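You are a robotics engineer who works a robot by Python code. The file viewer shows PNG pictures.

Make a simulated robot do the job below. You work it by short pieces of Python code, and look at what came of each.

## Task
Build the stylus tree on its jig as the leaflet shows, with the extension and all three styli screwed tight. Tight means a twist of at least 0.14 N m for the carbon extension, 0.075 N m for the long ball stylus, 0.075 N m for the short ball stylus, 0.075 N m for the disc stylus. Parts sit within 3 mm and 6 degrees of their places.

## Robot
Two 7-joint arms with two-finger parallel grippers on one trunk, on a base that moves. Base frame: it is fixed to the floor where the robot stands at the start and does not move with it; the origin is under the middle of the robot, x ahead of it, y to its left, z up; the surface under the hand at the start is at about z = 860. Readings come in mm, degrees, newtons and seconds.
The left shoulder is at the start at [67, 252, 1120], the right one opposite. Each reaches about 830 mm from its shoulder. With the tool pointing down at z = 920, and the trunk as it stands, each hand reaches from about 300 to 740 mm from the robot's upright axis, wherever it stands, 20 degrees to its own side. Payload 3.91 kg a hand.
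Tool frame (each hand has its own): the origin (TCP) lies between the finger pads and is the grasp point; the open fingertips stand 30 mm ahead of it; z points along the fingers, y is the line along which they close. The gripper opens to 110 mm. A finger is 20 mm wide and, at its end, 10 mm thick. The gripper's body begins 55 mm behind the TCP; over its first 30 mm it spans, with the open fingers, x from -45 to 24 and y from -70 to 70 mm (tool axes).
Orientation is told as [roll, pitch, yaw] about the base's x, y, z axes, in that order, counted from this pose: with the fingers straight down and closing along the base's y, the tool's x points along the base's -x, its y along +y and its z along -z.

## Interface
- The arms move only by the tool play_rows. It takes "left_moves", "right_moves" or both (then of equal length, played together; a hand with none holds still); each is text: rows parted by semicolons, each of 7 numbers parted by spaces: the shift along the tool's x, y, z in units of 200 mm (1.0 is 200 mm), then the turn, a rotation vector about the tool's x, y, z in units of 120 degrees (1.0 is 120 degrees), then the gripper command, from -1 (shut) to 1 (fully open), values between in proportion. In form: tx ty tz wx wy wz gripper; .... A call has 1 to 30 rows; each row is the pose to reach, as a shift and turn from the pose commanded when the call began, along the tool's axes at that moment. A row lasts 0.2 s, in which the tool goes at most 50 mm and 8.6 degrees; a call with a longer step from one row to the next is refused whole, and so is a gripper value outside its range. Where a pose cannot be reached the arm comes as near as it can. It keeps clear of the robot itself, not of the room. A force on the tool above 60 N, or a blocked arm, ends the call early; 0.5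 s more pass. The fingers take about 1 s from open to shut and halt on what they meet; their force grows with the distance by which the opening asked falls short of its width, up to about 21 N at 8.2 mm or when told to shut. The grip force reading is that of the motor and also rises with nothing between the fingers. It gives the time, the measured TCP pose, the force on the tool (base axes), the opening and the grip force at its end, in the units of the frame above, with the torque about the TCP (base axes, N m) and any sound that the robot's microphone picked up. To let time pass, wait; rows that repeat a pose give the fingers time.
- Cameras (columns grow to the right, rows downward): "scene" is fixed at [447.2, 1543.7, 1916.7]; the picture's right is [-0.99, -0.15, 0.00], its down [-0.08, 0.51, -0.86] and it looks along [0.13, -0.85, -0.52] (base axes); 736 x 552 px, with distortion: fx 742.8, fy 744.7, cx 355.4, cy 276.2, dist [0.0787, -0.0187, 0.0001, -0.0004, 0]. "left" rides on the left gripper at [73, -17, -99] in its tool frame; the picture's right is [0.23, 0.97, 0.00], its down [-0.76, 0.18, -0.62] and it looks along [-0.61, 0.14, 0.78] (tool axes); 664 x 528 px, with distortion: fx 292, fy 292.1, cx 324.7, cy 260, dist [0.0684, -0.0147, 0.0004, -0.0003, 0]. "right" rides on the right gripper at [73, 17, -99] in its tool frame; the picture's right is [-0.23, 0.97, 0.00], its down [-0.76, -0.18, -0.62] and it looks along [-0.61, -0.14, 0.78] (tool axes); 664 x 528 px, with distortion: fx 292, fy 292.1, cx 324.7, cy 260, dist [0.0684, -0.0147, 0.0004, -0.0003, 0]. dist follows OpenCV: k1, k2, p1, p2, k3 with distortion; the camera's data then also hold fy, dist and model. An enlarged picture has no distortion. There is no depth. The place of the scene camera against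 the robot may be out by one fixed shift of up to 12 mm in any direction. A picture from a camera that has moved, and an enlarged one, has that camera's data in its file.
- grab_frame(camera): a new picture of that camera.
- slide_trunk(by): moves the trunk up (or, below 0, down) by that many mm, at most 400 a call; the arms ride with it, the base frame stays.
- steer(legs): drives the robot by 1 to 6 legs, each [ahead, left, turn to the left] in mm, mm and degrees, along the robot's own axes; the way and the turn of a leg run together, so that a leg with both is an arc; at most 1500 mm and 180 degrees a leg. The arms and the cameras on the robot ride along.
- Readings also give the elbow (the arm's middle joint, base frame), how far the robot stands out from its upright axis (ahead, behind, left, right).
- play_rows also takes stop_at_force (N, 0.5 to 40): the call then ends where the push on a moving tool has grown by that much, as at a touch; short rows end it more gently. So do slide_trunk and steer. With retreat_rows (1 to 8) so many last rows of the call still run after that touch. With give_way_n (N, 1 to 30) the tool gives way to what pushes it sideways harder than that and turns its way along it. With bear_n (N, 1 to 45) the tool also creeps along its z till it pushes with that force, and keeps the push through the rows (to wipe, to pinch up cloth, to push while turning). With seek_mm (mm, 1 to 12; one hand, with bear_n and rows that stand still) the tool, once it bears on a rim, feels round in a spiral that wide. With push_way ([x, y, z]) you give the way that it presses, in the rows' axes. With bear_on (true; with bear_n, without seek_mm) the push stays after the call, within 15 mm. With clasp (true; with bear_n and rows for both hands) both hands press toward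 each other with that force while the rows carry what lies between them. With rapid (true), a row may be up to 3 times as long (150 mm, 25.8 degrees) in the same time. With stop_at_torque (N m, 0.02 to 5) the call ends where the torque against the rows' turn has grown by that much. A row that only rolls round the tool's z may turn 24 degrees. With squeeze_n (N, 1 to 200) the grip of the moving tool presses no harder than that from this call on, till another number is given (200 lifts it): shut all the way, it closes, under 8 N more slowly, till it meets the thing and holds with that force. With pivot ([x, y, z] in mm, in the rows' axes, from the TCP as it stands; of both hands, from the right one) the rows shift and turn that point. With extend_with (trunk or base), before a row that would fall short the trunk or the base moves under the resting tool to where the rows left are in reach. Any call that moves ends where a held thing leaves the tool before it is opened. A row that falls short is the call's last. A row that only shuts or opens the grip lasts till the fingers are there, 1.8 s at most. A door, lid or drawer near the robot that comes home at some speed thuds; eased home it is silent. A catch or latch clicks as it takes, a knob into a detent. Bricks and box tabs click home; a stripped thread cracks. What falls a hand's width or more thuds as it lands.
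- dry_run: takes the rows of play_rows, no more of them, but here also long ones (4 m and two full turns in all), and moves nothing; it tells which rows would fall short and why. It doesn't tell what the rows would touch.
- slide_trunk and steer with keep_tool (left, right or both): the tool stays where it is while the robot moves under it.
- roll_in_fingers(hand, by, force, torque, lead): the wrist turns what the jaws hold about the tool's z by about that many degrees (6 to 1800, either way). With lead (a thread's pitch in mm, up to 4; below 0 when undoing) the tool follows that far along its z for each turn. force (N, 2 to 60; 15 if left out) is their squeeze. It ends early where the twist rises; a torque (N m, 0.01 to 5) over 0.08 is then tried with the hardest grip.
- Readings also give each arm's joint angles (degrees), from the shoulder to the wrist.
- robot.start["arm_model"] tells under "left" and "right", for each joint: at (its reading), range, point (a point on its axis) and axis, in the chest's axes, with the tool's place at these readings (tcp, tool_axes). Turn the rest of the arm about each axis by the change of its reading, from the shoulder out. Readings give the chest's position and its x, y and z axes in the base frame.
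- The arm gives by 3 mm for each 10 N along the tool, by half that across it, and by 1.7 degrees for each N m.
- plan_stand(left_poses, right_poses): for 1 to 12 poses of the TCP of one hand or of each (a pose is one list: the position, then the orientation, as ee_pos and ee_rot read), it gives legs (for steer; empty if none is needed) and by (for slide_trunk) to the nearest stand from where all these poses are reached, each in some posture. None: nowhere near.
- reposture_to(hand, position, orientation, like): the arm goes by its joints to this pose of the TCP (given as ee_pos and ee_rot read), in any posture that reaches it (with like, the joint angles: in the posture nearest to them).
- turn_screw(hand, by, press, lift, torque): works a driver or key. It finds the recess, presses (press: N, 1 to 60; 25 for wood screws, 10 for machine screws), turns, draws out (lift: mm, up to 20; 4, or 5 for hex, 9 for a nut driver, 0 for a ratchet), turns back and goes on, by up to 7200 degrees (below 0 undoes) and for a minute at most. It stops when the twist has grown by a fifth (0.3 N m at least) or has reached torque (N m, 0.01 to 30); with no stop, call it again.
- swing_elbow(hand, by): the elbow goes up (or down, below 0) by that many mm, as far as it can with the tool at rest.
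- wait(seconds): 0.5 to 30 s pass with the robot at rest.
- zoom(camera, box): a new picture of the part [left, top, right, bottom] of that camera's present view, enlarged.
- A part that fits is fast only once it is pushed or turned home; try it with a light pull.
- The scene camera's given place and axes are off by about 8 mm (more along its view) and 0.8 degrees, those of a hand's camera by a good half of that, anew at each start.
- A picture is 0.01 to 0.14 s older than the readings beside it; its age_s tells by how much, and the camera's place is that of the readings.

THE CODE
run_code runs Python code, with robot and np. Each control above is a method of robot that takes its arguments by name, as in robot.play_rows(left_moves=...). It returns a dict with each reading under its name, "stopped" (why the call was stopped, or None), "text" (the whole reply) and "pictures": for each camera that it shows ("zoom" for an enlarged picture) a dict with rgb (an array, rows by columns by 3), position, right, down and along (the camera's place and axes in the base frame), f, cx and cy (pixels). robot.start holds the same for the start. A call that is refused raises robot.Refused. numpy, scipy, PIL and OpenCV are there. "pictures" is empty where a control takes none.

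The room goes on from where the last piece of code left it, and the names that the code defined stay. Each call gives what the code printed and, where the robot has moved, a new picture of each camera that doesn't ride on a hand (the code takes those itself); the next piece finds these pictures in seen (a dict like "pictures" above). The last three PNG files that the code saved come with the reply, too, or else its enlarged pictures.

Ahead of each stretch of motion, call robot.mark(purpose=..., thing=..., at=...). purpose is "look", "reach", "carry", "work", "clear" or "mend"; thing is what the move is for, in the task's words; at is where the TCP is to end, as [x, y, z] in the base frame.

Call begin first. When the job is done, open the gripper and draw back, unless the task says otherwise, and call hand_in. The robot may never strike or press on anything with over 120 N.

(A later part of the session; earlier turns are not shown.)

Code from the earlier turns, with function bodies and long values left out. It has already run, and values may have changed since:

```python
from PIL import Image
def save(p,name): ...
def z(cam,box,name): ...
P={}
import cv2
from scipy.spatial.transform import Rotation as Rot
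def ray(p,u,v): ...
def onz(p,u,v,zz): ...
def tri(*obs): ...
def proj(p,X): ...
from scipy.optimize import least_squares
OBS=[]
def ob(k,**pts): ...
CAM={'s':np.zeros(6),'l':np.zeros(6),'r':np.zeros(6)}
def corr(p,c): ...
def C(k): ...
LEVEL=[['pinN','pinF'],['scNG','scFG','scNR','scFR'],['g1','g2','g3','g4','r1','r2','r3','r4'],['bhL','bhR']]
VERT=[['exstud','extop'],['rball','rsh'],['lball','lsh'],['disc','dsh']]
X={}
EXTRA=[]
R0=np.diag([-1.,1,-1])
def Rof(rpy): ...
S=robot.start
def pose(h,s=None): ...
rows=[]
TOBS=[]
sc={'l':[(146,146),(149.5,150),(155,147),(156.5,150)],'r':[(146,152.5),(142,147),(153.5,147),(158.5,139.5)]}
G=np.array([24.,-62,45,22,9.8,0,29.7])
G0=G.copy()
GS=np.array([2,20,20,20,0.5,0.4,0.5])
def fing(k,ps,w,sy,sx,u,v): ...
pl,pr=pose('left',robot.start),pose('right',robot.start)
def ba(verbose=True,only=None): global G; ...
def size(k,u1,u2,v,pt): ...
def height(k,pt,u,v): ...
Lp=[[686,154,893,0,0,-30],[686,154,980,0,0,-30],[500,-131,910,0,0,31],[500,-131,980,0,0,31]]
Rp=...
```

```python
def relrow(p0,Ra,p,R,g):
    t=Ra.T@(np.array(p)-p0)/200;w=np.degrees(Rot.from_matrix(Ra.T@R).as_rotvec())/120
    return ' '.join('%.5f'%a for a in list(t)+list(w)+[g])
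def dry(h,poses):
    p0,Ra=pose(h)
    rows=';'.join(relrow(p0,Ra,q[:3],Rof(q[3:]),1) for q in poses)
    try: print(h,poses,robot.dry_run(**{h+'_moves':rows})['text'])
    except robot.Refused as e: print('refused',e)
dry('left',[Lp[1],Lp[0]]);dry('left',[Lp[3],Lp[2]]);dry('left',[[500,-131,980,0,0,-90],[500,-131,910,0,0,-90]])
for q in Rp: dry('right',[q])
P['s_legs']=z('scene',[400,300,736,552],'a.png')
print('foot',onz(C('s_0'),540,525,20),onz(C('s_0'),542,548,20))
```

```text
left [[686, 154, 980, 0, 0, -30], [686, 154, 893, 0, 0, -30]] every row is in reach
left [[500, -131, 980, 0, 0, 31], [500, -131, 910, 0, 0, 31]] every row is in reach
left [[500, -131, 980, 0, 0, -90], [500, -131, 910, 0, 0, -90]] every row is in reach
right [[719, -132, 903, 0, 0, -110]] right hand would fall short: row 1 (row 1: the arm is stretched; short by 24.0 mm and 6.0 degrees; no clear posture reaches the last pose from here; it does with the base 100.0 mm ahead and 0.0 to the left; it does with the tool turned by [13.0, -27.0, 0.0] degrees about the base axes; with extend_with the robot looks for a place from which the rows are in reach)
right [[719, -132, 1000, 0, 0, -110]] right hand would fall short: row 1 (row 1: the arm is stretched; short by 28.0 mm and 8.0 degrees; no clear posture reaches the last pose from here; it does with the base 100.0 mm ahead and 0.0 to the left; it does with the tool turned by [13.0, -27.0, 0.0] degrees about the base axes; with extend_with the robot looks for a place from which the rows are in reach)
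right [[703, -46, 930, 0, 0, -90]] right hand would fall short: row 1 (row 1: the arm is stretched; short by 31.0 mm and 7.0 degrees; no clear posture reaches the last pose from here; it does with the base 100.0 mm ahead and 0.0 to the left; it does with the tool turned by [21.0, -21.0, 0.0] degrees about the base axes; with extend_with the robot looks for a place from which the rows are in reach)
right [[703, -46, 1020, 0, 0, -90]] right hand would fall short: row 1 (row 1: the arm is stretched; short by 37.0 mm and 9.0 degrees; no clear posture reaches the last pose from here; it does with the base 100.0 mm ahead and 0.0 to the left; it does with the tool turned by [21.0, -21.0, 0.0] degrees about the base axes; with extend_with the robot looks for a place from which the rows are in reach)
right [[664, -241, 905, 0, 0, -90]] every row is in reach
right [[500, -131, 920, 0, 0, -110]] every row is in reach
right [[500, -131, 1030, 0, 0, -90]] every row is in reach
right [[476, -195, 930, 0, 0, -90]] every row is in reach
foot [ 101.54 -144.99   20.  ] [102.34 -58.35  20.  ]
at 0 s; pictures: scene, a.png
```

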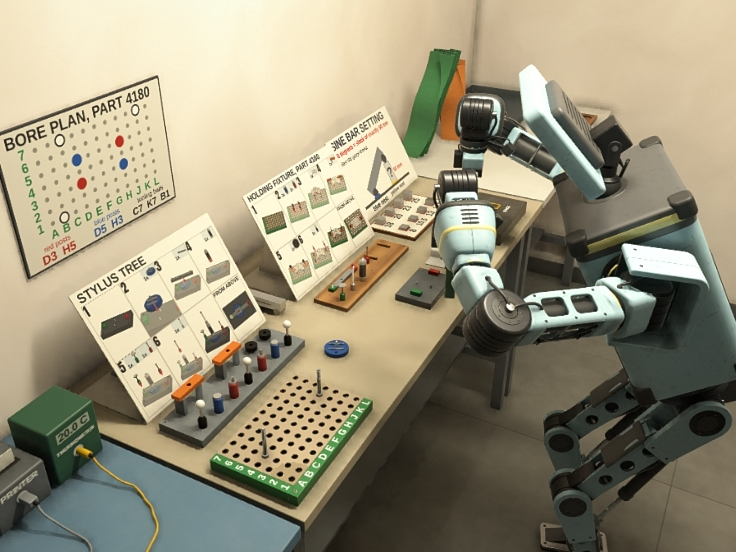

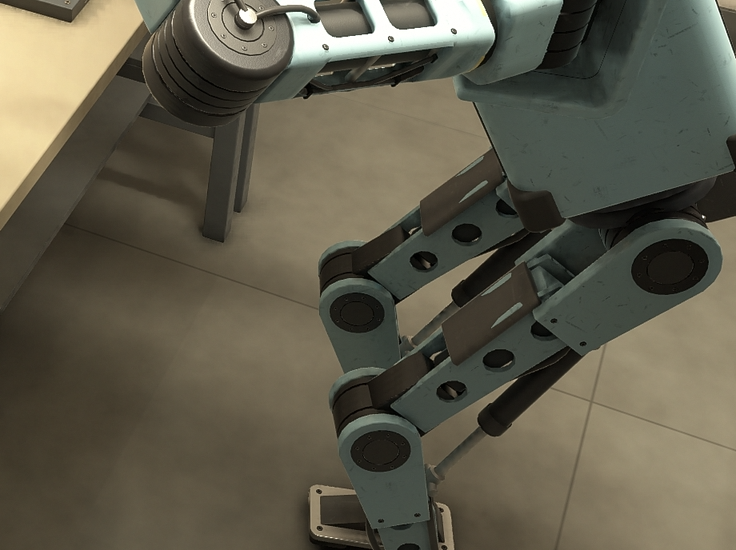

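```python
ST={}  # picture key -> readings at that time
for k in P: ST[k]=robot.start
def upd(r,show=True):
    global S
    S=dict(S);S.update({k:v for k,v in r.items() if k not in('pictures',)})
    if show: print(r['text'])
    return r
def shot(key,box=None,name=None):
    cam={'s':'scene','l':'left','r':'right'}[key[0]]
    if box is None: p=robot.grab_frame(camera=cam)['pictures'][cam]
    else: p=robot.zoom(camera=cam,box=[int(round(b)) for b in box])['pictures']['zoom']
    P[key]=p;ST[key]=S
    if name: save(p,name)
    return p
robot.mark(purpose="reach",thing="blue adapter plate of the stylus tree",at=[552,194,1107])
upd(robot.steer(legs=[[120,30,0]]))
shot('l_1',None,'a.png');shot('r_1',None,'b.png')
for k,h in(('l_1','left'),('r_1','right')):
    ps=pose(h);print(ps[1].T@(P[k]['position']-ps[0]), np.round(ps[1].T@np.array([P[k]['right'],P[k]['down'],P[k]['along']]).T,4).tolist())
```

```text
t: 1.8
left_ee_pos: [552.3, 194.1, 1107.1]
left_ee_rot: [0.0, -0.1, 0.3]
left_force: [-0.5, 0.4, 0.4]
left_wrist_torque: [0.0, -0.04, -0.02]
left_width: 110.0
left_grasp_force: 0.2
left_joint angles: [123.4, 36.3, -64.2, 110.3, 105.1, -115.2, 78.6]
left_elbow: [466.2, 459.2, 1159.3]
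right_ee_pos: [518.6, -134.9, 1147.8]
right_ee_rot: [0.1, 0.0, 0.1]
right_force: [1.0, -0.6, -1.2]
right_wrist_torque: [-0.02, -0.05, 0.0]
right_width: 110.1
right_grasp_force: 0.0
right_joint angles: [131.2, 37.8, -65.0, 112.8, -65.8, 115.2, -97.2]
right_elbow: [455.8, -402.8, 1194.7]
trunk travel left (down, up): [-384.0, 130.0]
robot x, y, heading: [119.6, 26.5, -0.1]
stands out: [477.0, 297.0, 501.0, 508.0]
chest position: [169.1, 30.1, 1128.7]
chest axes: [[0.8813, 0.0022, -0.4726], [-0.0024, 1.0, 0.0001], [0.4726, 0.0011, 0.8813]]
[ 75.82 -17.   -98.43] [[0.2269, -0.7621, -0.6064], [0.974, 0.1767, 0.1421], [-0.0012, -0.6229, 0.7824]]
[ 73.77  17.3  -98.57] [[-0.2274, -0.7615, -0.6071], [0.9738, -0.1766, -0.143], [0.0017, -0.6237, 0.7817]]
at 2 s; pictures: scene, a.png, b.png
```

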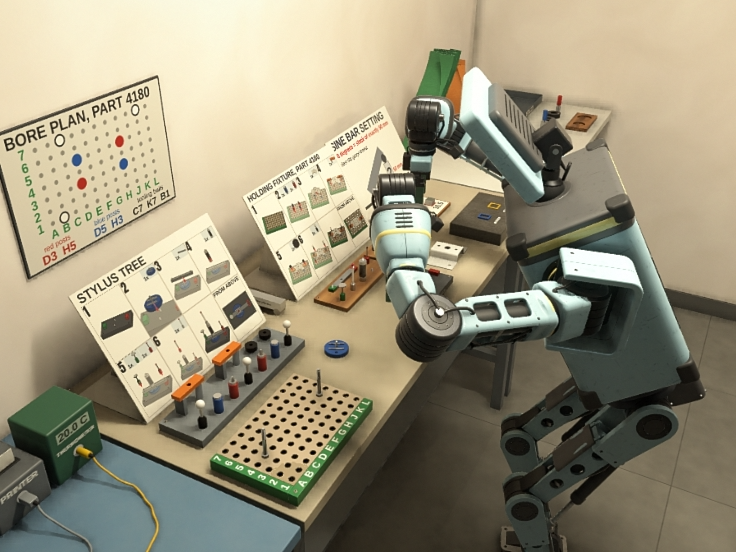

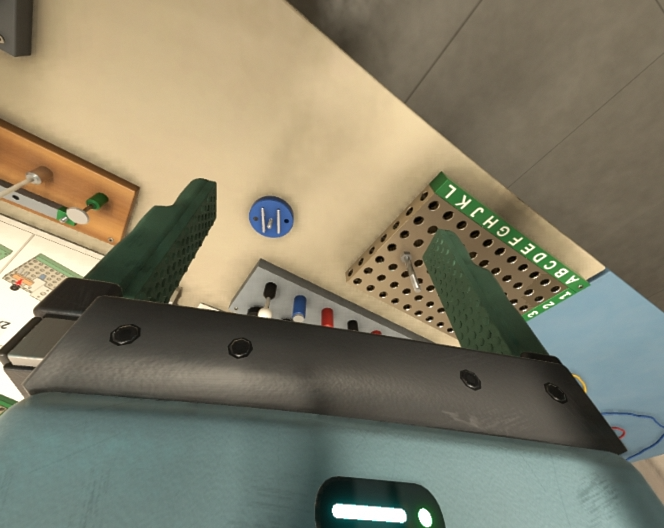

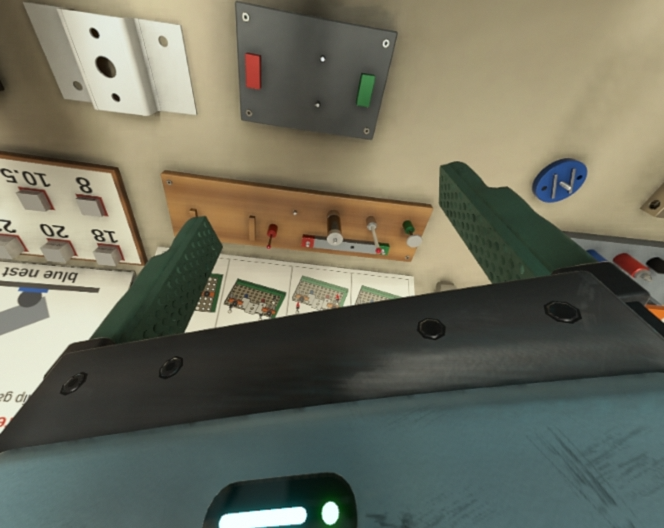

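```python
r=robot.grab_frame(camera='left');print(r.keys(),r['text'],r['pictures']['left']['position'],P['l_1']['position'])
def mosaic(keys,name,gamma=1.0):
    ims=[(255*(np.array(P[k]['rgb'])/255.)**gamma).astype(np.uint8) for k in keys]
    H=max(i.shape[0] for i in ims)
    Image.fromarray(np.hstack([np.pad(i,((0,H-i.shape[0]),(0,0),(0,0))) for i in ims])).save(name)
shot('l1_blue',[231,185,311,248]);shot('r1_blue',[520,149,600,212]);mosaic(['l1_blue','r1_blue'],'a.png')
shot('r1_trayA',[255,190,355,269]);shot('r1_trayB',[335,195,435,274]);mosaic(['r1_trayA','r1_trayB'],'b.png')
shot('r1_jig',[225,0,405,142]);shot('l1_tray',[0,145,140,256]);mosaic(['r1_jig','l1_tray'],'c.png')
```

```text
dict_keys(['stopped', 'text', 'taken', 'pictures']) taken [ 476.4  176.7 1205.4] [ 476.4  176.7 1205.4]
at 2 s; pictures: a.png, b.png, c.png
```

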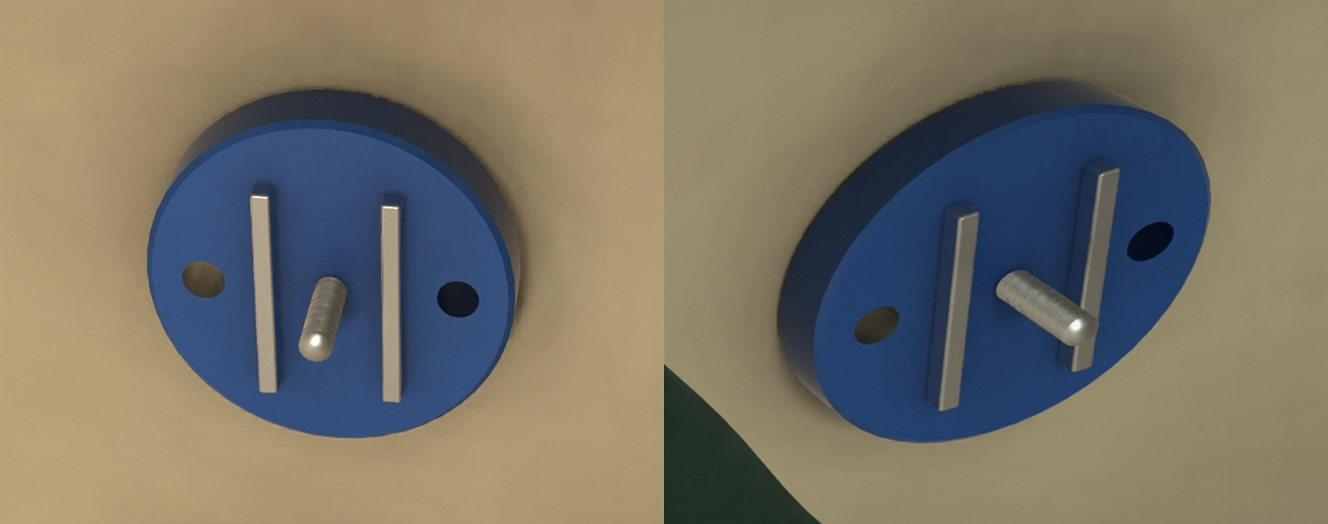

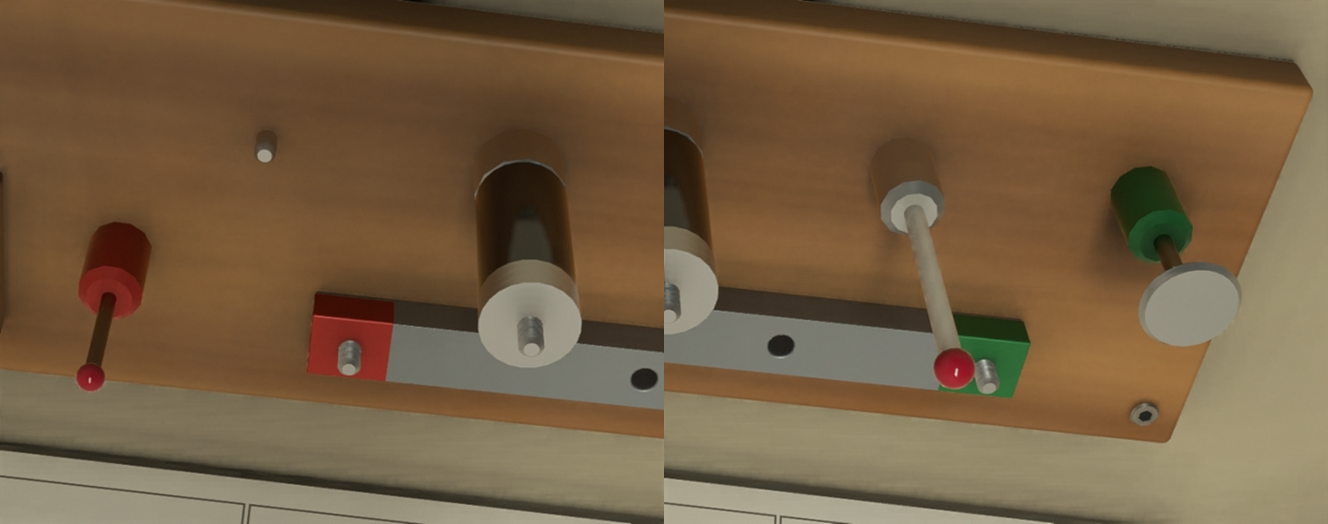

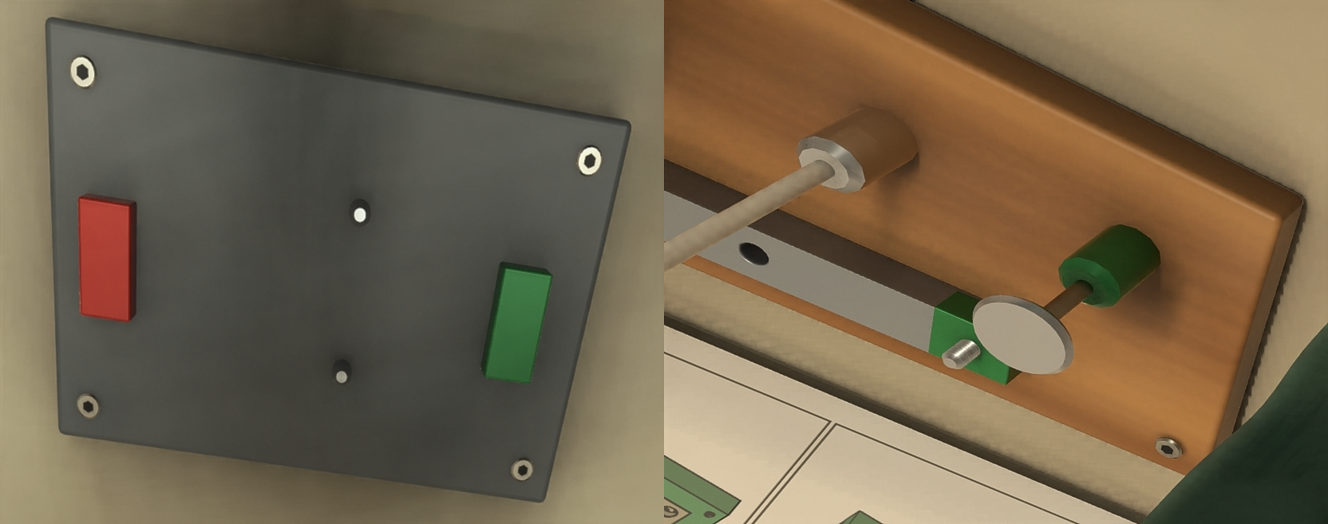

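```python
shot('s_lf2',[138,290,168,313]);shot('s_lf3',[173,274,197,292]);mosaic(['s_lf2','s_lf3'],'a.png',0.8)
ob('l1_blue',bhR=(203.5,279),bhL=(458,299),bstud=(315,345),rb1=(260,196),rb2=(392,207),rb3=(393,402),rb4=(269,392))
ob('r1_blue',bhR=(213,325),bhL=(486.5,241),bstud=(417,329),rb1=(305.5,213),rb2=(446,169.5),rb3=(418,370.5),rb4=(284.5,409))
ob('l_blue',rb1=(267,228),rb2=(375.5,235),rb3=(374.5,371),rb4=(271,364))
ob('r1_trayA',peg=(264.5,155.5),rball=(90.5,377),extop=(529.5,324),exstud=(531.5,349.5),barhole=(644,379),rstud=(348.5,369),bc1=(312,315),bc2=(307,372))
ob('r1_trayB',barhole=(117,345.5),lball=(290,368),lsh=(250,213),disc=(527,307.5),gstud=(325.5,387),bc3=(366,342),bc4=(349,397),trs=(481,415.5))
ob('r1_jig',pinN=(360,215),pinF=(341.5,377),scNR=(82.5,71.5),scNG=(590,160.5),scFR=(88,406),scFG=(522.5,470))
ob('l1_tray',barhole=(90,254),disc=(356,335.5),gstud=(287,361.5),trs=(503,448.5),lsh=(160,168.5),bc4=(343,383))
ob('s_tray',trs=(60,487),bc3=(193,420),bc4=(145,408))
ob('r_tray',rstud=(202,343),bc1=(181,316),bc2=(176,342))
LEVEL+= [['rb1','rb2','rb3','rb4'],['barhole','bc1','bc2','bc3','bc4'],['gstud','rstud']]
# pose noise: one nuisance offset per camera station
def station(k): return k[0]+str(np.round(P[k]['position'],1).tolist())
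STO={}
def nud(p,s):
    q=dict(p);Rm=Rot.from_rotvec(np.radians(s[3:])).as_matrix()
    q['position']=np.array(p['position'])+s[:3]
    for a in('right','down','along'): q[a]=Rm@np.array(p[a])
    return q
def C(k): return corr(nud(P[k],STO.get(station(k),np.zeros(6))),CAM[k[0]])
def nomcam(h):
    s=1 if h[0]=='r' else -1
    al=np.array([-0.6068,-0.1415*s,0.7822]);al/=np.linalg.norm(al)
    rt=np.array([al[1],-al[0],0]);rt/=np.linalg.norm(rt)
    return np.array([73.05,17.03*s,-98.8]),np.array([rt,np.cross(al,rt),al]).T
def toolcam(k):
    t,R=nomcam(k);q=dict(P[k]);q['position']=t;q['right'],q['down'],q['along']=R.T;return q
def toolpose(p,h):
    t,R=nomcam(h);Rc=np.array([p['right'],p['down'],p['along']]).T;U,_,Vt=np.linalg.svd(Rc);Rt=U@Vt@R.T
    return np.array(p['position'])-Rt@t,Rt
def TP(k): return toolpose(nud(P[k],STO.get(station(k),np.zeros(6))),k)
def CT(k): return corr(toolcam(k),CAM[k[0]])
def ba(verbose=True,only=None):
    global G
    names=sorted({o[1] for o in OBS});ok=[]
    for n in names:
        os_=[o for o in OBS if o[1]==n]
        if len(os_)>1 or any(n in g for g in LEVEL+VERT):
            ok.append(n)
            if n not in X:
                X[n]=tri(*[(C(o[0]),o[2],o[3]) for o in os_])[0] if len({station(o[0]) for o in os_})>1 else onz(C(os_[0][0]),os_[0][2],os_[0][3],880)
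    obs=[o for o in OBS if o[1] in ok]
    keys=sorted({o[0] for o in obs});sts=sorted({station(k) for k in keys if k[0]!='s'});sk={k:station(k) for k in keys}
    rep={sk[k]:k for k in keys}
    mid={}
    for s_ in sts:
        k=rep[s_];h={'l':'left','r':'right'}[k[0]];a=toolpose(P[k],k);b=pose(h,ST[k])
        mid[s_]=0.5*np.r_[b[0]-a[0],np.degrees(Rot.from_matrix(b[1]@a[1].T).as_rotvec())]
    N=18+3*len(ok)
    x0=np.concatenate([CAM['s'],CAM['l'],CAM['r']]+[X[n] for n in ok]+[STO.get(s_,np.zeros(6)) for s_ in sts]+[G])
    idx={n:i for i,n in enumerate(ok)}
    byk={k:(np.array([idx[o[1]] for o in obs if o[0]==k]),np.array([o[2:] for o in obs if o[0]==k],float)) for k in keys}
    for k in keys:
        p=P[k];uv=byk[k][1]
        if p.get('dist') is not None:
            K=np.array([[p['f'],0,p['cx']],[0,p.get('fy',p['f']),p['cy']],[0,0,1]]);xy=cv2.undistortPoints(uv[:,None,:],K,np.array(p['dist'],float))[:,0]
        else: xy=(uv-[p['cx'],p['cy']])/p['f']
        byk[k]=(byk[k][0],xy)
    tc={o[0]:toolcam(o[0]) for o in TOBS};cache={}
    def f(x,det=False):
        cam={'s':x[:6],'l':x[6:12],'r':x[12:18]};A=x[18:N].reshape(-1,3);pt={n:A[i] for n,i in idx.items()};g=x[-7:]
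        so={s_:x[N+6*i:N+6*i+6] for i,s_ in enumerate(sts)}
        r=[];D=[]
        for k in keys:
            o_=so.get(sk[k],np.zeros(6));ck=(sk[k],o_.tobytes(),cam[k[0]].tobytes())
            if ck not in cache: cache[ck]=corr(nud(P[k],o_),cam[k[0]])
            p=cache[ck];ii,xy=byk[k]
            d=(A[ii]-p['position'])@np.array([p['right'],p['down'],p['along']]).T
            e=d[:,:2]-xy*d[:,2:]
            r.append((e/(0.4 if k[0]=='s' else 0.1+np.linalg.norm(d,axis=1,keepdims=True)*0.0005)).ravel())
            if det: D+=[(k,ok[i],e_) for i,e_ in zip(ii,e)]
        ck=(x[6:18].tobytes(),g.tobytes())
        if ck not in cache or det:
            rr=[]
            for k,ps,fn,u,v,sg in TOBS:
                p=corr(tc[k],cam[k[0]]);q=fn(g)
                e=(proj(p,q)-[u,v])/p['f']*((q-p['position'])@p['along'])
                rr+=list(e/sg);D.append((k,'tool',e))
            cache[ck]=np.array(rr)
        r.append(cache[ck])
        r+=[cam['s']/[8,8,12,.6,.6,.6],cam['l']/[3,3,4,.4,.4,.4],cam['r']/[3,3,4,.4,.4,.4],(g-G0)/GS]
        for s_ in sts: r.append((so[s_]-mid[s_])/[.5,.5,.5,.06,.06,.06])
        for g_ in LEVEL:
            zz=np.array([pt[n][2] for n in g_ if n in pt])
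            if len(zz): r.append((zz-zz.mean())/0.1)
        for g_ in VERT:
            g_=[n for n in g_ if n in pt]
            for n in g_[1:]: r.append((pt[n][:2]-pt[g_[0]][:2])/0.3)
        for e in EXTRA: r.append(np.array(e(cam,pt)))
        return D if det else np.concatenate(r)
    s=least_squares(f,x0,loss='soft_l1',f_scale=2,max_nfev=25)
    x=s.x;CAM['s'],CAM['l'],CAM['r']=x[:6],x[6:12],x[12:18];G=x[-7:]
    for i,s_ in enumerate(sts): STO[s_]=x[N+6*i:N+6*i+6]
    cov=np.linalg.pinv(s.jac.T@s.jac);sd=np.sqrt(np.diag(cov))
    for i,n in enumerate(ok):
        X[n]=x[18+3*i:21+3*i]
        if verbose and (only is None or n in only): print(n,X[n],sd[18+3*i:21+3*i])
    for i,c in enumerate('slr'): print(c,CAM[c],sd[6*i:6*i+6])
    if only is None:
        for s_ in sts: print(s_,STO[s_],2*mid[s_])
    print('G',G,'cost',s.cost,len(s.fun),'bad',[(k,n,e) for k,n,e in f(x,True) if np.linalg.norm(e)>0.7])
import time;t0=time.time();ba();print(time.time()-t0)
```

```text
barhole [ 717.97 -131.46  883.19] [1.35 0.63 1.64]
bc1 [ 683.79 -201.48  883.21] [1.29 0.76 1.64]
bc2 [ 698.59 -206.61  883.21] [1.33 0.78 1.64]
bc3 [729.78 -75.57 883.23] [1.39 0.61 1.64]
bc4 [744.88 -80.54 883.21] [1.42 0.6  1.64]
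bhL [682.48 172.58 871.32] [1.29 0.64 1.63]
bhR [688.24 133.02 871.33] [1.31 0.58 1.63]
bstud [685.03 152.73 888.39] [1.27 0.6  1.6 ]
disc [701.39 -46.64 917.75] [1.26 0.52 1.54]
dsh [701.45 -46.5  893.88] [1.28 0.55 1.62]
exstud [ 663.15 -149.62  940.23] [1.16 0.6  1.52]
extop [ 663.06 -149.57  932.64] [1.16 0.59 1.52]
g1 [501.59 -87.96 890.04] [0.91 0.5  1.48]
g2 [505.65 -75.07 890.07] [0.91 0.47 1.48]
g3 [531.27 -84.26 890.08] [0.96 0.48 1.48]
g4 [526.86 -97.24 890.06] [0.95 0.5  1.48]
gstud [734.59 -86.49 890.64] [1.39 0.61 1.64]
lball [682.33 -98.04 947.87] [1.21 0.55 1.49]
lsh [682.39 -98.04 892.94] [1.23 0.55 1.59]
peg [ 644.18 -201.11  879.19] [1.21 0.73 1.65]
pinF [ 518.16 -138.02  887.39] [0.93 0.53 1.5 ]
pinN [ 480.64 -124.04  887.39] [0.88 0.49 1.5 ]
r1 [ 460.84 -196.31  890.08] [0.87 0.64 1.49]
r2 [ 464.97 -183.81  890.11] [0.88 0.63 1.49]
r3 [ 491.13 -193.41  890.09] [0.92 0.65 1.49]
r4 [ 486.61 -206.06  890.05] [0.91 0.68 1.49]
rb1 [669.13 140.49 875.04] [1.25 0.57 1.64]
rb2 [666.37 160.16 875.04] [1.25 0.6  1.64]
rb3 [701.88 165.31 875.04] [1.36 0.63 1.64]
rb4 [704.54 145.62 875.03] [1.37 0.6  1.64]
rball [ 663.34 -240.52  921.8 ] [1.22 0.81 1.58]
rsh [ 663.35 -240.48  892.92] [1.24 0.82 1.65]
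rstud [ 694.49 -195.36  890.63] [1.32 0.74 1.65]
scFG [558.01 -88.87 879.82] [1.01 0.48 1.5 ]
scFR [ 510.7  -215.39  879.8 ] [0.94 0.68 1.51]
scNG [482.87 -60.83 879.82] [0.89 0.43 1.5 ]
scNR [ 435.53 -187.41  879.82] [0.86 0.59 1.51]
trs [764.71 -48.82 874.87] [1.48 0.6  1.7 ]
s [ 5.66  3.43 14.5   0.04  0.6   0.7 ] [3.72 3.71 5.14 0.11 0.11 0.13]
l [-2.45 -2.73 -1.17  0.01  0.12  0.02] [0.23 0.52 1.09 0.16 0.08 0.05]
r [-0.48  2.33  5.45 -0.17  0.85  0.02] [0.19 0.51 1.05 0.15 0.07 0.04]
l[359.3, 146.1, 1204.5] [-0.25  0.32  0.38 -0.03 -0.02  0.06] [-0.72  1.23  0.93 -0.03 -0.05  0.13]
l[476.4, 176.7, 1205.4] [ 1.36  0.39  0.44 -0.01 -0.02  0.01] [ 2.82 -0.1   0.39 -0.06 -0.03  0.02]
r[325.6, -148.9, 1245.2] [-0.37 -0.36  0.44  0.06 -0.   -0.05] [-0.68 -0.74  0.19  0.09  0.01 -0.04]
r[444.8, -117.9, 1246.4] [ 0.34 -0.16 -0.44  0.03  0.02  0.04] [ 0.69 -0.07  0.17  0.1   0.02  0.01]
G [ 23.43 -63.29  45.25  24.85   9.55   0.07  29.63] cost 37.41015430715611 342 bad [('r_tray', 'extop', array([-0.1 ,  0.74])), ('s_jig', 'r2', array([-0.21,  1.17])), ('s_jig', 'r3', array([0.24, 0.77]))]
0.8724303245544434
at 2 s; pictures: a.png
```

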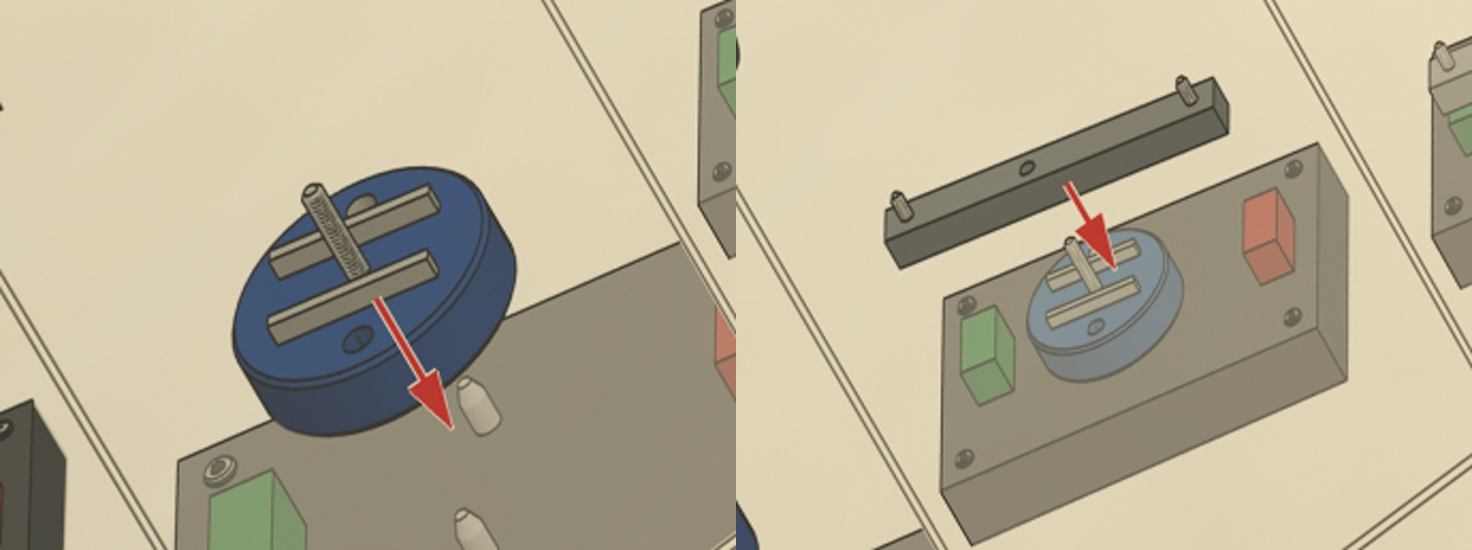

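```python
from scipy.spatial.transform import Slerp
GR={'left':1.0,'right':1.0}
def gw(w): return float(np.clip(w/55-1,-1,1))
def best(h):
    p=robot.grab_frame(camera=h)['pictures'][h];k=h[0]+str(np.round(p['position'],1).tolist())
    if k in STO: return toolpose(nud(p,STO[k]),h)
    a=toolpose(p,h);b=pose(h)
    return (a[0]+b[0])/2,Rot.from_matrix([a[1],b[1]]).mean().as_matrix()
def dense(start,wps,g0,rad=40):
    # wps: (pos, R or None, g or None); rounded polyline
    pts=[np.array(start[0],float)];Rs=[start[1]];gs=[g0]
    for p,R,g in wps:
        pts.append(np.array(p,float));Rs.append(Rs[-1] if R is None else R);gs.append(gs[-1] if g is None else g)
    rv=[np.zeros(3)]
    for R in Rs[1:]: rv.append(np.degrees(Rot.from_matrix(Rs[0].T@R).as_rotvec()))
    V=np.array([np.r_[p,r,g] for p,r,g in zip(pts,rv,gs)])
    out=[V[0]]
    for i in range(1,len(V)-1):
        la=np.linalg.norm(pts[i]-pts[i-1]);lb=np.linalg.norm(pts[i+1]-pts[i]);rr=rad[i-1] if hasattr(rad,'__len__') else rad
        a=V[i]+(V[i-1]-V[i])*min(rr/max(la,1e-6),1 if i==1 else 0.5);b=V[i]+(V[i+1]-V[i])*min(rr/max(lb,1e-6),1 if i==len(V)-2 else 0.5)
        out+=list(np.linspace(out[-1],a,30)[1:])
        out+=[(1-t)**2*a+2*t*(1-t)*V[i]+t*t*b for t in np.linspace(0,1,30)[1:]]
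    out+=list(np.linspace(out[-1],V[-1],30)[1:])
    return np.array(out)
def cost(D,v,w):
    d=np.diff(D,axis=0);return np.r_[0,np.cumsum(np.maximum(np.maximum(np.linalg.norm(d[:,:3],axis=1)/v,np.linalg.norm(d[:,3:6],axis=1)/w),np.abs(d[:,6])/0.35)+1e-9)]
def prof(n):
    i=np.arange(n);v=np.minimum(1,np.minimum((i+0.7)/2.5,(n-i-0.4)/3));return np.cumsum(v)
def plan(v=42,w=7.8,rad=40,starts=None,**hands):
    Ds={};st={}
    for h,wps in hands.items():
        st[h]=(starts or {}).get(h) or best(h);Ds[h]=dense(st[h],wps,GR[h],rad)
    L=max(cost(D,v,w)[-1] for D in Ds.values());n=2
    while prof(n)[-1]<L: n+=1
    s=prof(n)/prof(n)[-1];out={}
    for h,D in Ds.items():
        c=cost(D,v,w);Q=np.array([np.interp(s*c[-1],c,D[:,j]) for j in range(7)]).T
        out[h+'_moves']=';'.join(' '.join('%.5f'%a for a in np.r_[st[h][1].T@(q[:3]-st[h][0])/200,q[3:6]/120,q[6]]) for q in Q)
    return out,{h:D[-1,6] for h,D in Ds.items()}
def brief(r,hs):
    print('t',r.get('t'),'stopped',r.get('stopped'))
    for l in r['text'].split('\n'):
        if any(l.startswith(h) for h in hs) and 'elbow' not in l or not l.startswith(('left','right','t:','trunk','robot x','stands','chest')): print(l)
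def go(v=42,w=7.8,rad=40,opts={},starts=None,check=True,**hands):
    m,g=plan(v,w,rad,starts,**hands)
    if check:
        d=robot.dry_run(**m)['text']
        if 'every row is in reach' not in d: print('NOT MOVED',d);raise RuntimeError(d)
    r=upd(robot.play_rows(**m,**opts),False);GR.update(g);brief(r,hands);return r
def yaw(a): return Rof([0,0,a])
def boxat(cam,Xw,wd):
    p=corr(robot.grab_frame(camera={'s':'scene','l':'left','r':'right'}[cam])['pictures'][{'s':'scene','l':'left','r':'right'}[cam]],CAM[cam])
    u,v=proj(p,Xw);H,W=p['rgb'].shape[:2];hh=wd*H/W
    u=np.clip(u,wd/2,W-wd/2);v=np.clip(v,hh/2,H-hh/2)
    return [u-wd/2,v-hh/2,u+wd/2,v+hh/2]
def look(key,Xw,wd,name=None): return shot(key,boxat(key[0],Xw,wd),name)
pc=(X['bhL']+X['bhR'])/2
robot.mark(purpose="reach",thing="blue adapter plate of the stylus tree",at=[pc[0],pc[1],893])
go(left=[([pc[0]-8,pc[1],985],yaw(-28),gw(80)),([pc[0],pc[1],935],yaw(-30),gw(78))],right=[([650,-290,1085],yaw(-60),gw(60))])
look('l2_blue',pc,160,'a.png');shot('l2',None,'b.png');print(best('left'))
```

```text
t 4.7 stopped None
left_ee_pos: [685.1, 153.1, 933.8]
left_ee_rot: [-0.3, -0.1, -30.3]
left_force: [-0.4, -0.9, -0.4]
left_wrist_torque: [-0.03, -0.03, -0.04]
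left_width: 78.2
left_grasp_force: 0.2
left_joint angles: [117.4, 25.6, -87.8, 84.3, 89.2, -91.5, 28.3]
right_ee_pos: [651.0, -292.3, 1083.8]
right_ee_rot: [0.2, 0.2, -59.9]
right_force: [0.6, 0.5, 0.7]
right_wrist_torque: [0.01, 0.02, 0.0]
right_width: 61.3
right_grasp_force: 0.1
right_joint angles: [139.3, 51.5, -93.6, 90.6, -76.6, 102.4, -79.8]
left joints allow a turn about the tool's z of: [200.0, -140.0]
right joints allow a turn about the tool's z of: [250.0, -90.0]
(array([684.81, 153.57, 933.76]), array([[-0.86,  0.5 , -0.  ],
       [ 0.5 ,  0.86, -0.01],
       [-0.  , -0.  , -1.  ]]))
at 5 s; pictures: scene, a.png, b.png
```

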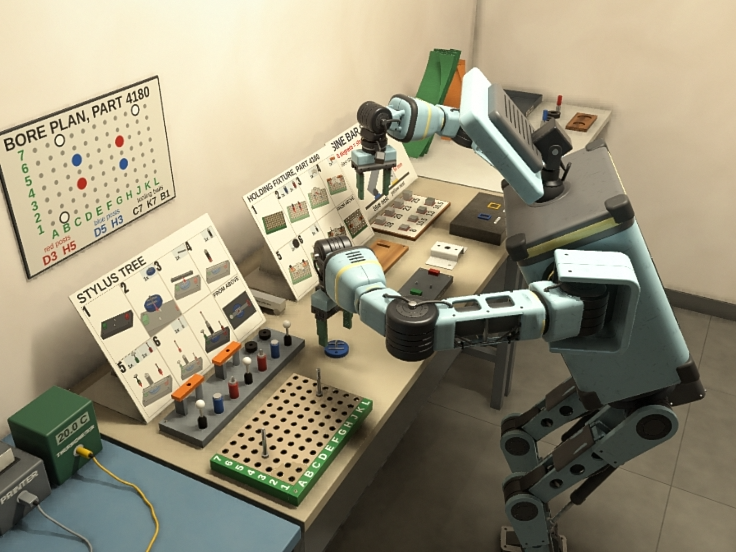

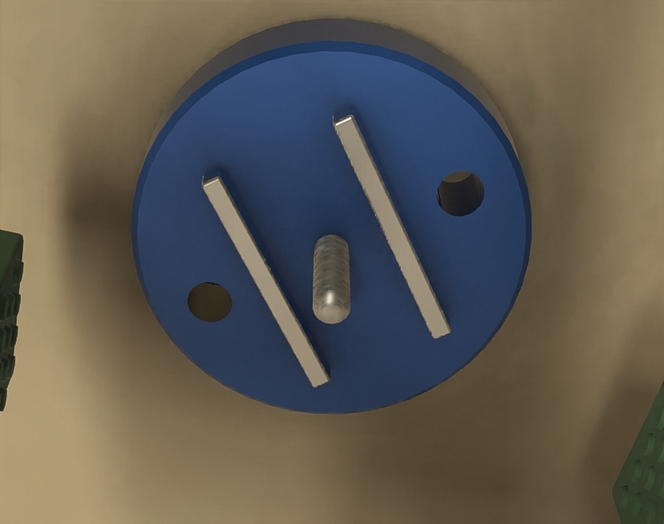

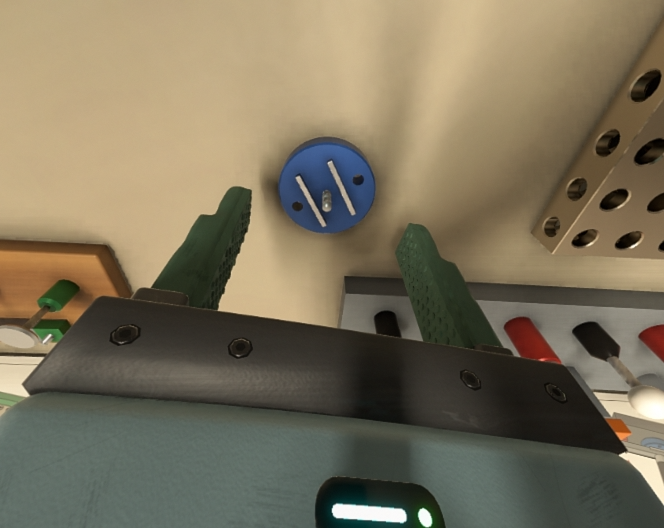

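```python
ob('l2_blue',bhR=(209.7,302),bhL=(460.5,194),rb1=(211,182),rb2=(344,120.5),rb3=(442,335),rb4=(321,384))
ba(only=['bhL','bhR','bstud','rb1','rb2','rb3','rb4','pinN','pinF','scNG'])
shot('r2',None,'a.png')
look('s2_fing',[685,153,900],70,'b.png')
p,R=best('left')
for sy in(-1,1):
    for sx in(-1,1): print(sx,sy,proj(C('s2_fing'),p+R@[10*sx,39*sy,30]))
```

```text
bhL [681.67 172.43 870.87] [0.82 0.43 1.32]
bhR [687.33 132.9  870.87] [0.83 0.41 1.32]
bstud [684.21 152.58 887.96] [0.84 0.44 1.32]
pinF [ 517.4  -138.06  887.38] [0.67 0.48 1.25]
pinN [ 479.91 -124.11  887.38] [0.65 0.46 1.24]
rb1 [668.4  140.39 874.62] [0.79 0.4  1.32]
rb2 [665.61 160.07 874.61] [0.78 0.41 1.32]
rb3 [700.79 165.02 874.62] [0.87 0.43 1.32]
rb4 [703.57 145.37 874.62] [0.87 0.42 1.32]
scNG [482.13 -60.9  879.78] [0.65 0.4  1.24]
s [ 4.45  3.57 15.63  0.03  0.66  0.6 ] [3.58 3.7  3.95 0.11 0.11 0.11]
l [-2.5  -2.32 -1.26  0.17  0.14  0.05] [0.22 0.44 1.05 0.12 0.07 0.04]
r [-0.42  2.71  5.38 -0.02  0.82 -0.01] [0.19 0.44 1.01 0.11 0.07 0.04]
G [ 23.26 -63.47  45.24  24.85   9.55   0.12  29.64] cost 39.81340020145578 360 bad [('r_tray', 'extop', array([-0.09,  0.74])), ('s_jig', 'r2', array([-0.24,  1.22])), ('s_jig', 'r3', array([0.23, 0.78]))]
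-1 -1 [442.95 162.51]
1 -1 [512.97 194.43]
-1 1 [216.58 326.69]
1 1 [287.34 360.64]
at 5 s; pictures: a.png, b.png
```

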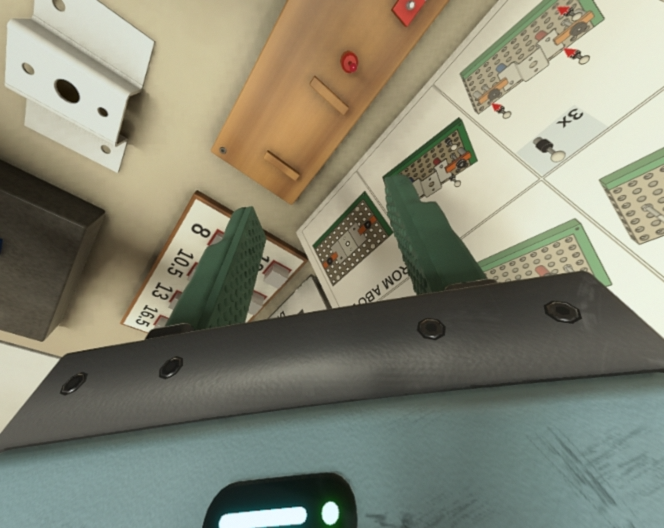

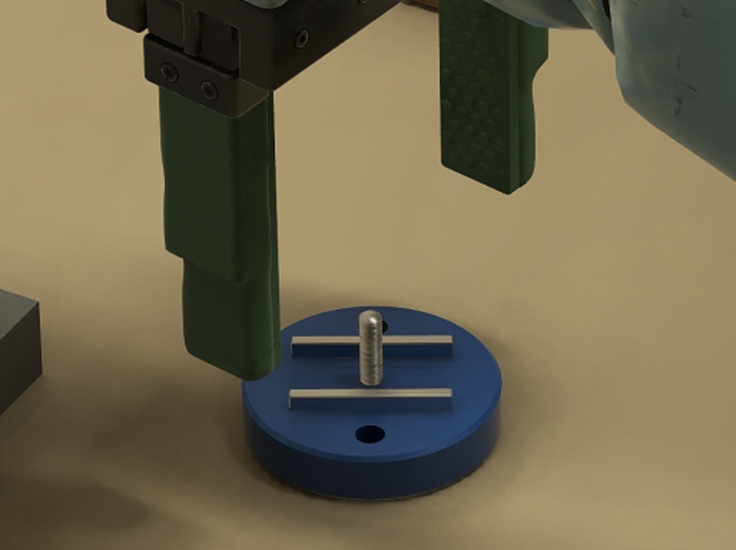

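```python
def grip(h,g,**o):
    r=upd(robot.play_rows(**{h+'_moves':'0 0 0 0 0 0 %.4f'%g},**o),False);GR[h]=g;brief(r,[h]);return r
pc=(X['bhL']+X['bhR'])/2
go(v=18,left=[([pc[0],pc[1],892.5],yaw(-30),gw(70))])
grip('left',-1)
look('l3_blue',pc,200,'a.png');print(best('left'))
```

```text
t 5.9 stopped None
left_ee_pos: [686.9, 151.6, 892.8]
left_ee_rot: [0.1, 0.1, -29.7]
left_force: [-0.1, -1.1, 0.6]
left_wrist_torque: [0.0, 0.0, -0.01]
left_width: 70.9
left_grasp_force: 0.1
left_joint angles: [114.3, 25.0, -90.4, 83.5, 86.7, -87.7, 28.6]
left joints allow a turn about the tool's z of: [200.0, -140.0]
t 6.9 stopped None
left_ee_pos: [686.8, 151.5, 892.8]
left_ee_rot: [0.1, 0.2, -29.8]
left_force: [0.7, 0.0, -0.4]
left_mean force: [0.07, 0.19, -0.22]
left_wrist_torque: [0.0, 0.01, 0.0]
left_width: 57.5
left_grasp_force: 20.8
left_joint angles: [114.3, 25.1, -90.4, 83.5, 86.7, -87.7, 28.6]
left joints allow a turn about the tool's z of: [200.0, -140.0]
(array([686.49, 151.87, 892.93]), array([[-0.87,  0.5 , -0.  ],
       [ 0.5 ,  0.87,  0.  ],
       [ 0.  ,  0.  , -1.  ]]))
at 7 s; pictures: scene, a.png
```

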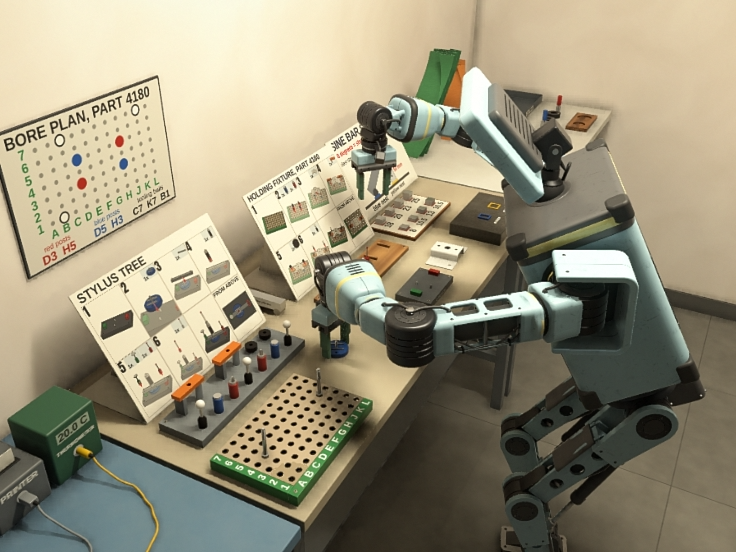

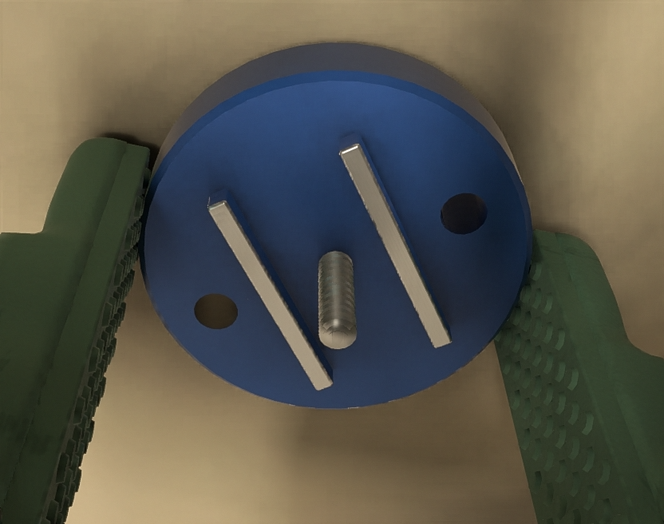

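```python
def fitpose(cam,model,uv,x0,tiltsd=0.3,zprior=None,Rbase=np.eye(3)):
    def f(x):
        R=Rbase@Rot.from_euler('zyx',[x[3],x[4],x[5]],degrees=True).as_matrix()
        r=[]
        for m,u in zip(model,uv):
            q=x[:3]+R@np.array(m,float);r+=list((proj(cam,q)-u)/cam['f']*((q-cam['position'])@cam['along'])/0.15)
        r+=[x[4]/tiltsd,x[5]/tiltsd]
        if zprior: r.append((x[2]-zprior[0])/zprior[1])
        return r
    s=least_squares(f,np.r_[x0,0,0]);x=s.x
    return x,Rbase@Rot.from_euler('zyx',x[3:],degrees=True).as_matrix(),s.cost
# plate frame: x from dark hole to light hole, z up, origin on top face
PM={'bhR':[20,0,0],'bhL':[-20,0,0],'rb1':[9.95,-17.8,3.8],'rb2':[-9.95,-17.8,3.8],'rb3':[-9.95,17.8,3.8],'rb4':[9.95,17.8,3.8]}
uv=dict(bhR=(216,311.5),bhL=(464,213.5),rb1=(217,204),rb2=(349,149),rb3=(442.5,345),rb4=(325,387.5))
print('world',fitpose(C('l3_blue'),[PM[k] for k in uv],list(uv.values()),[685,152,870,-82]))
xt,Rt,c=fitpose(CT('l3_blue'),[PM[k] for k in uv],list(uv.values()),[0,0,22,-52],Rbase=R0);print('tool',xt,c)
jc=(X['pinN']+X['pinF'])/2;d=X['pinF']-X['pinN'];ja=np.degrees(np.arctan2(d[1],d[0]));print(jc,ja)
def Rz(a): return Rot.from_euler('z',a,degrees=True).as_matrix()
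psi=ja-xt[3];Rg=yaw(psi);pg=np.r_[jc[:2],888.8]-Rg@xt[:3];print(psi,pg)
robot.mark(purpose="carry",thing="blue adapter plate of the stylus tree",at=list(pg))
p,R=best('left')
go(rad=[45,35],left=[([p[0],p[1],975],R,-1),([pg[0],pg[1],975],Rg,-1),([pg[0],pg[1],pg[2]+26],Rg,-1)])
p,R=best('left')
look('l4_blue',p+R@[0,0,32],220,'a.png');shot('l4',None,'b.png');print(p)
```

```text
world (array([685.84, 152.84, 870.17, -81.73,  -0.14,  -0.01]), array([[ 0.14,  0.99, -0.  ],
       [-0.99,  0.14,  0.  ],
       [ 0.  ,  0.  ,  1.  ]]), np.float64(1.9728819062278167))
tool [  0.59   0.34  22.89 -52.04  -0.13   0.05] 1.9992686403487216
[ 498.66 -131.08  887.38] -20.406607880154375
31.63166516254924 [ 499.34 -131.06  911.69]
t 9.9 stopped None
left_ee_pos: [499.3, -132.2, 936.8]
left_ee_rot: [0.1, 0.1, 31.7]
left_force: [-0.8, 0.1, -0.5]
left_wrist_torque: [-0.02, -0.03, 0.01]
left_width: 57.5
left_grasp_force: 20.8
left_joint angles: [119.8, -13.3, -90.8, 83.3, 91.9, -88.9, 128.2]
left joints allow a turn about the tool's z of: [300.0, -40.0]
[ 498.32 -132.02  936.91]
at 10 s; pictures: scene, a.png, b.png
```

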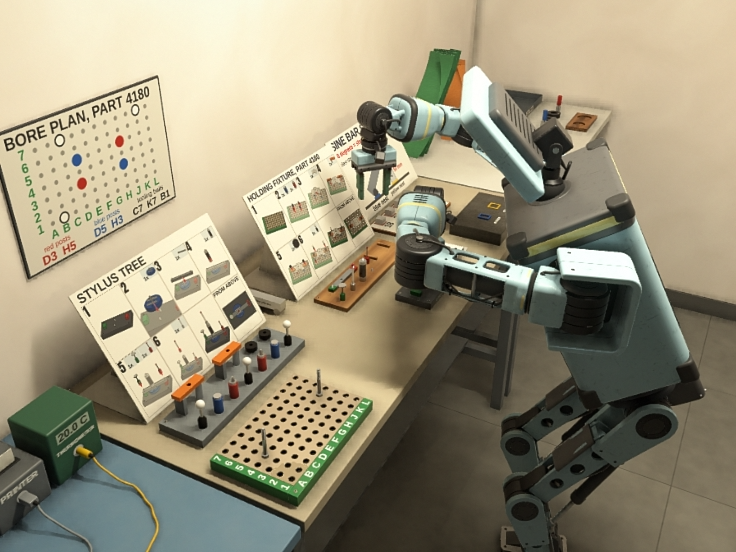

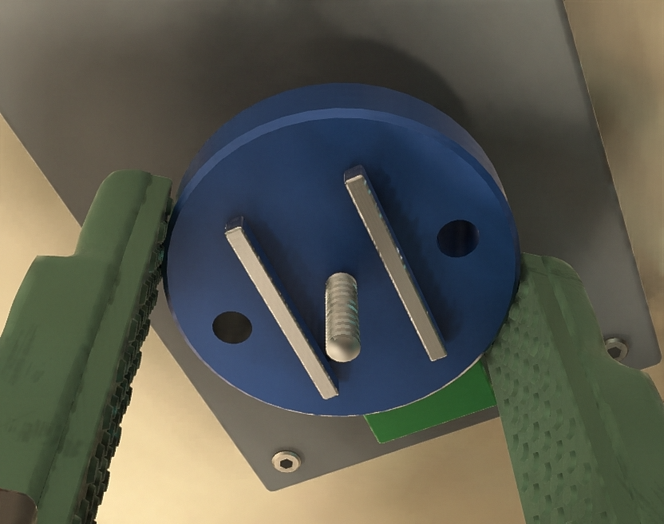

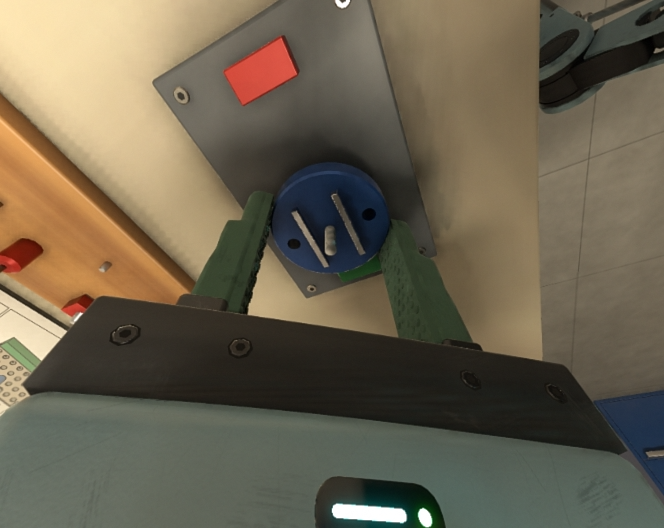

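```python
shot('l4_jig',[160,0,370,167],'a.png')
look('l4_peg',X['peg'],110,'b.png')
```

```text
at 10 s; pictures: a.png, b.png
```

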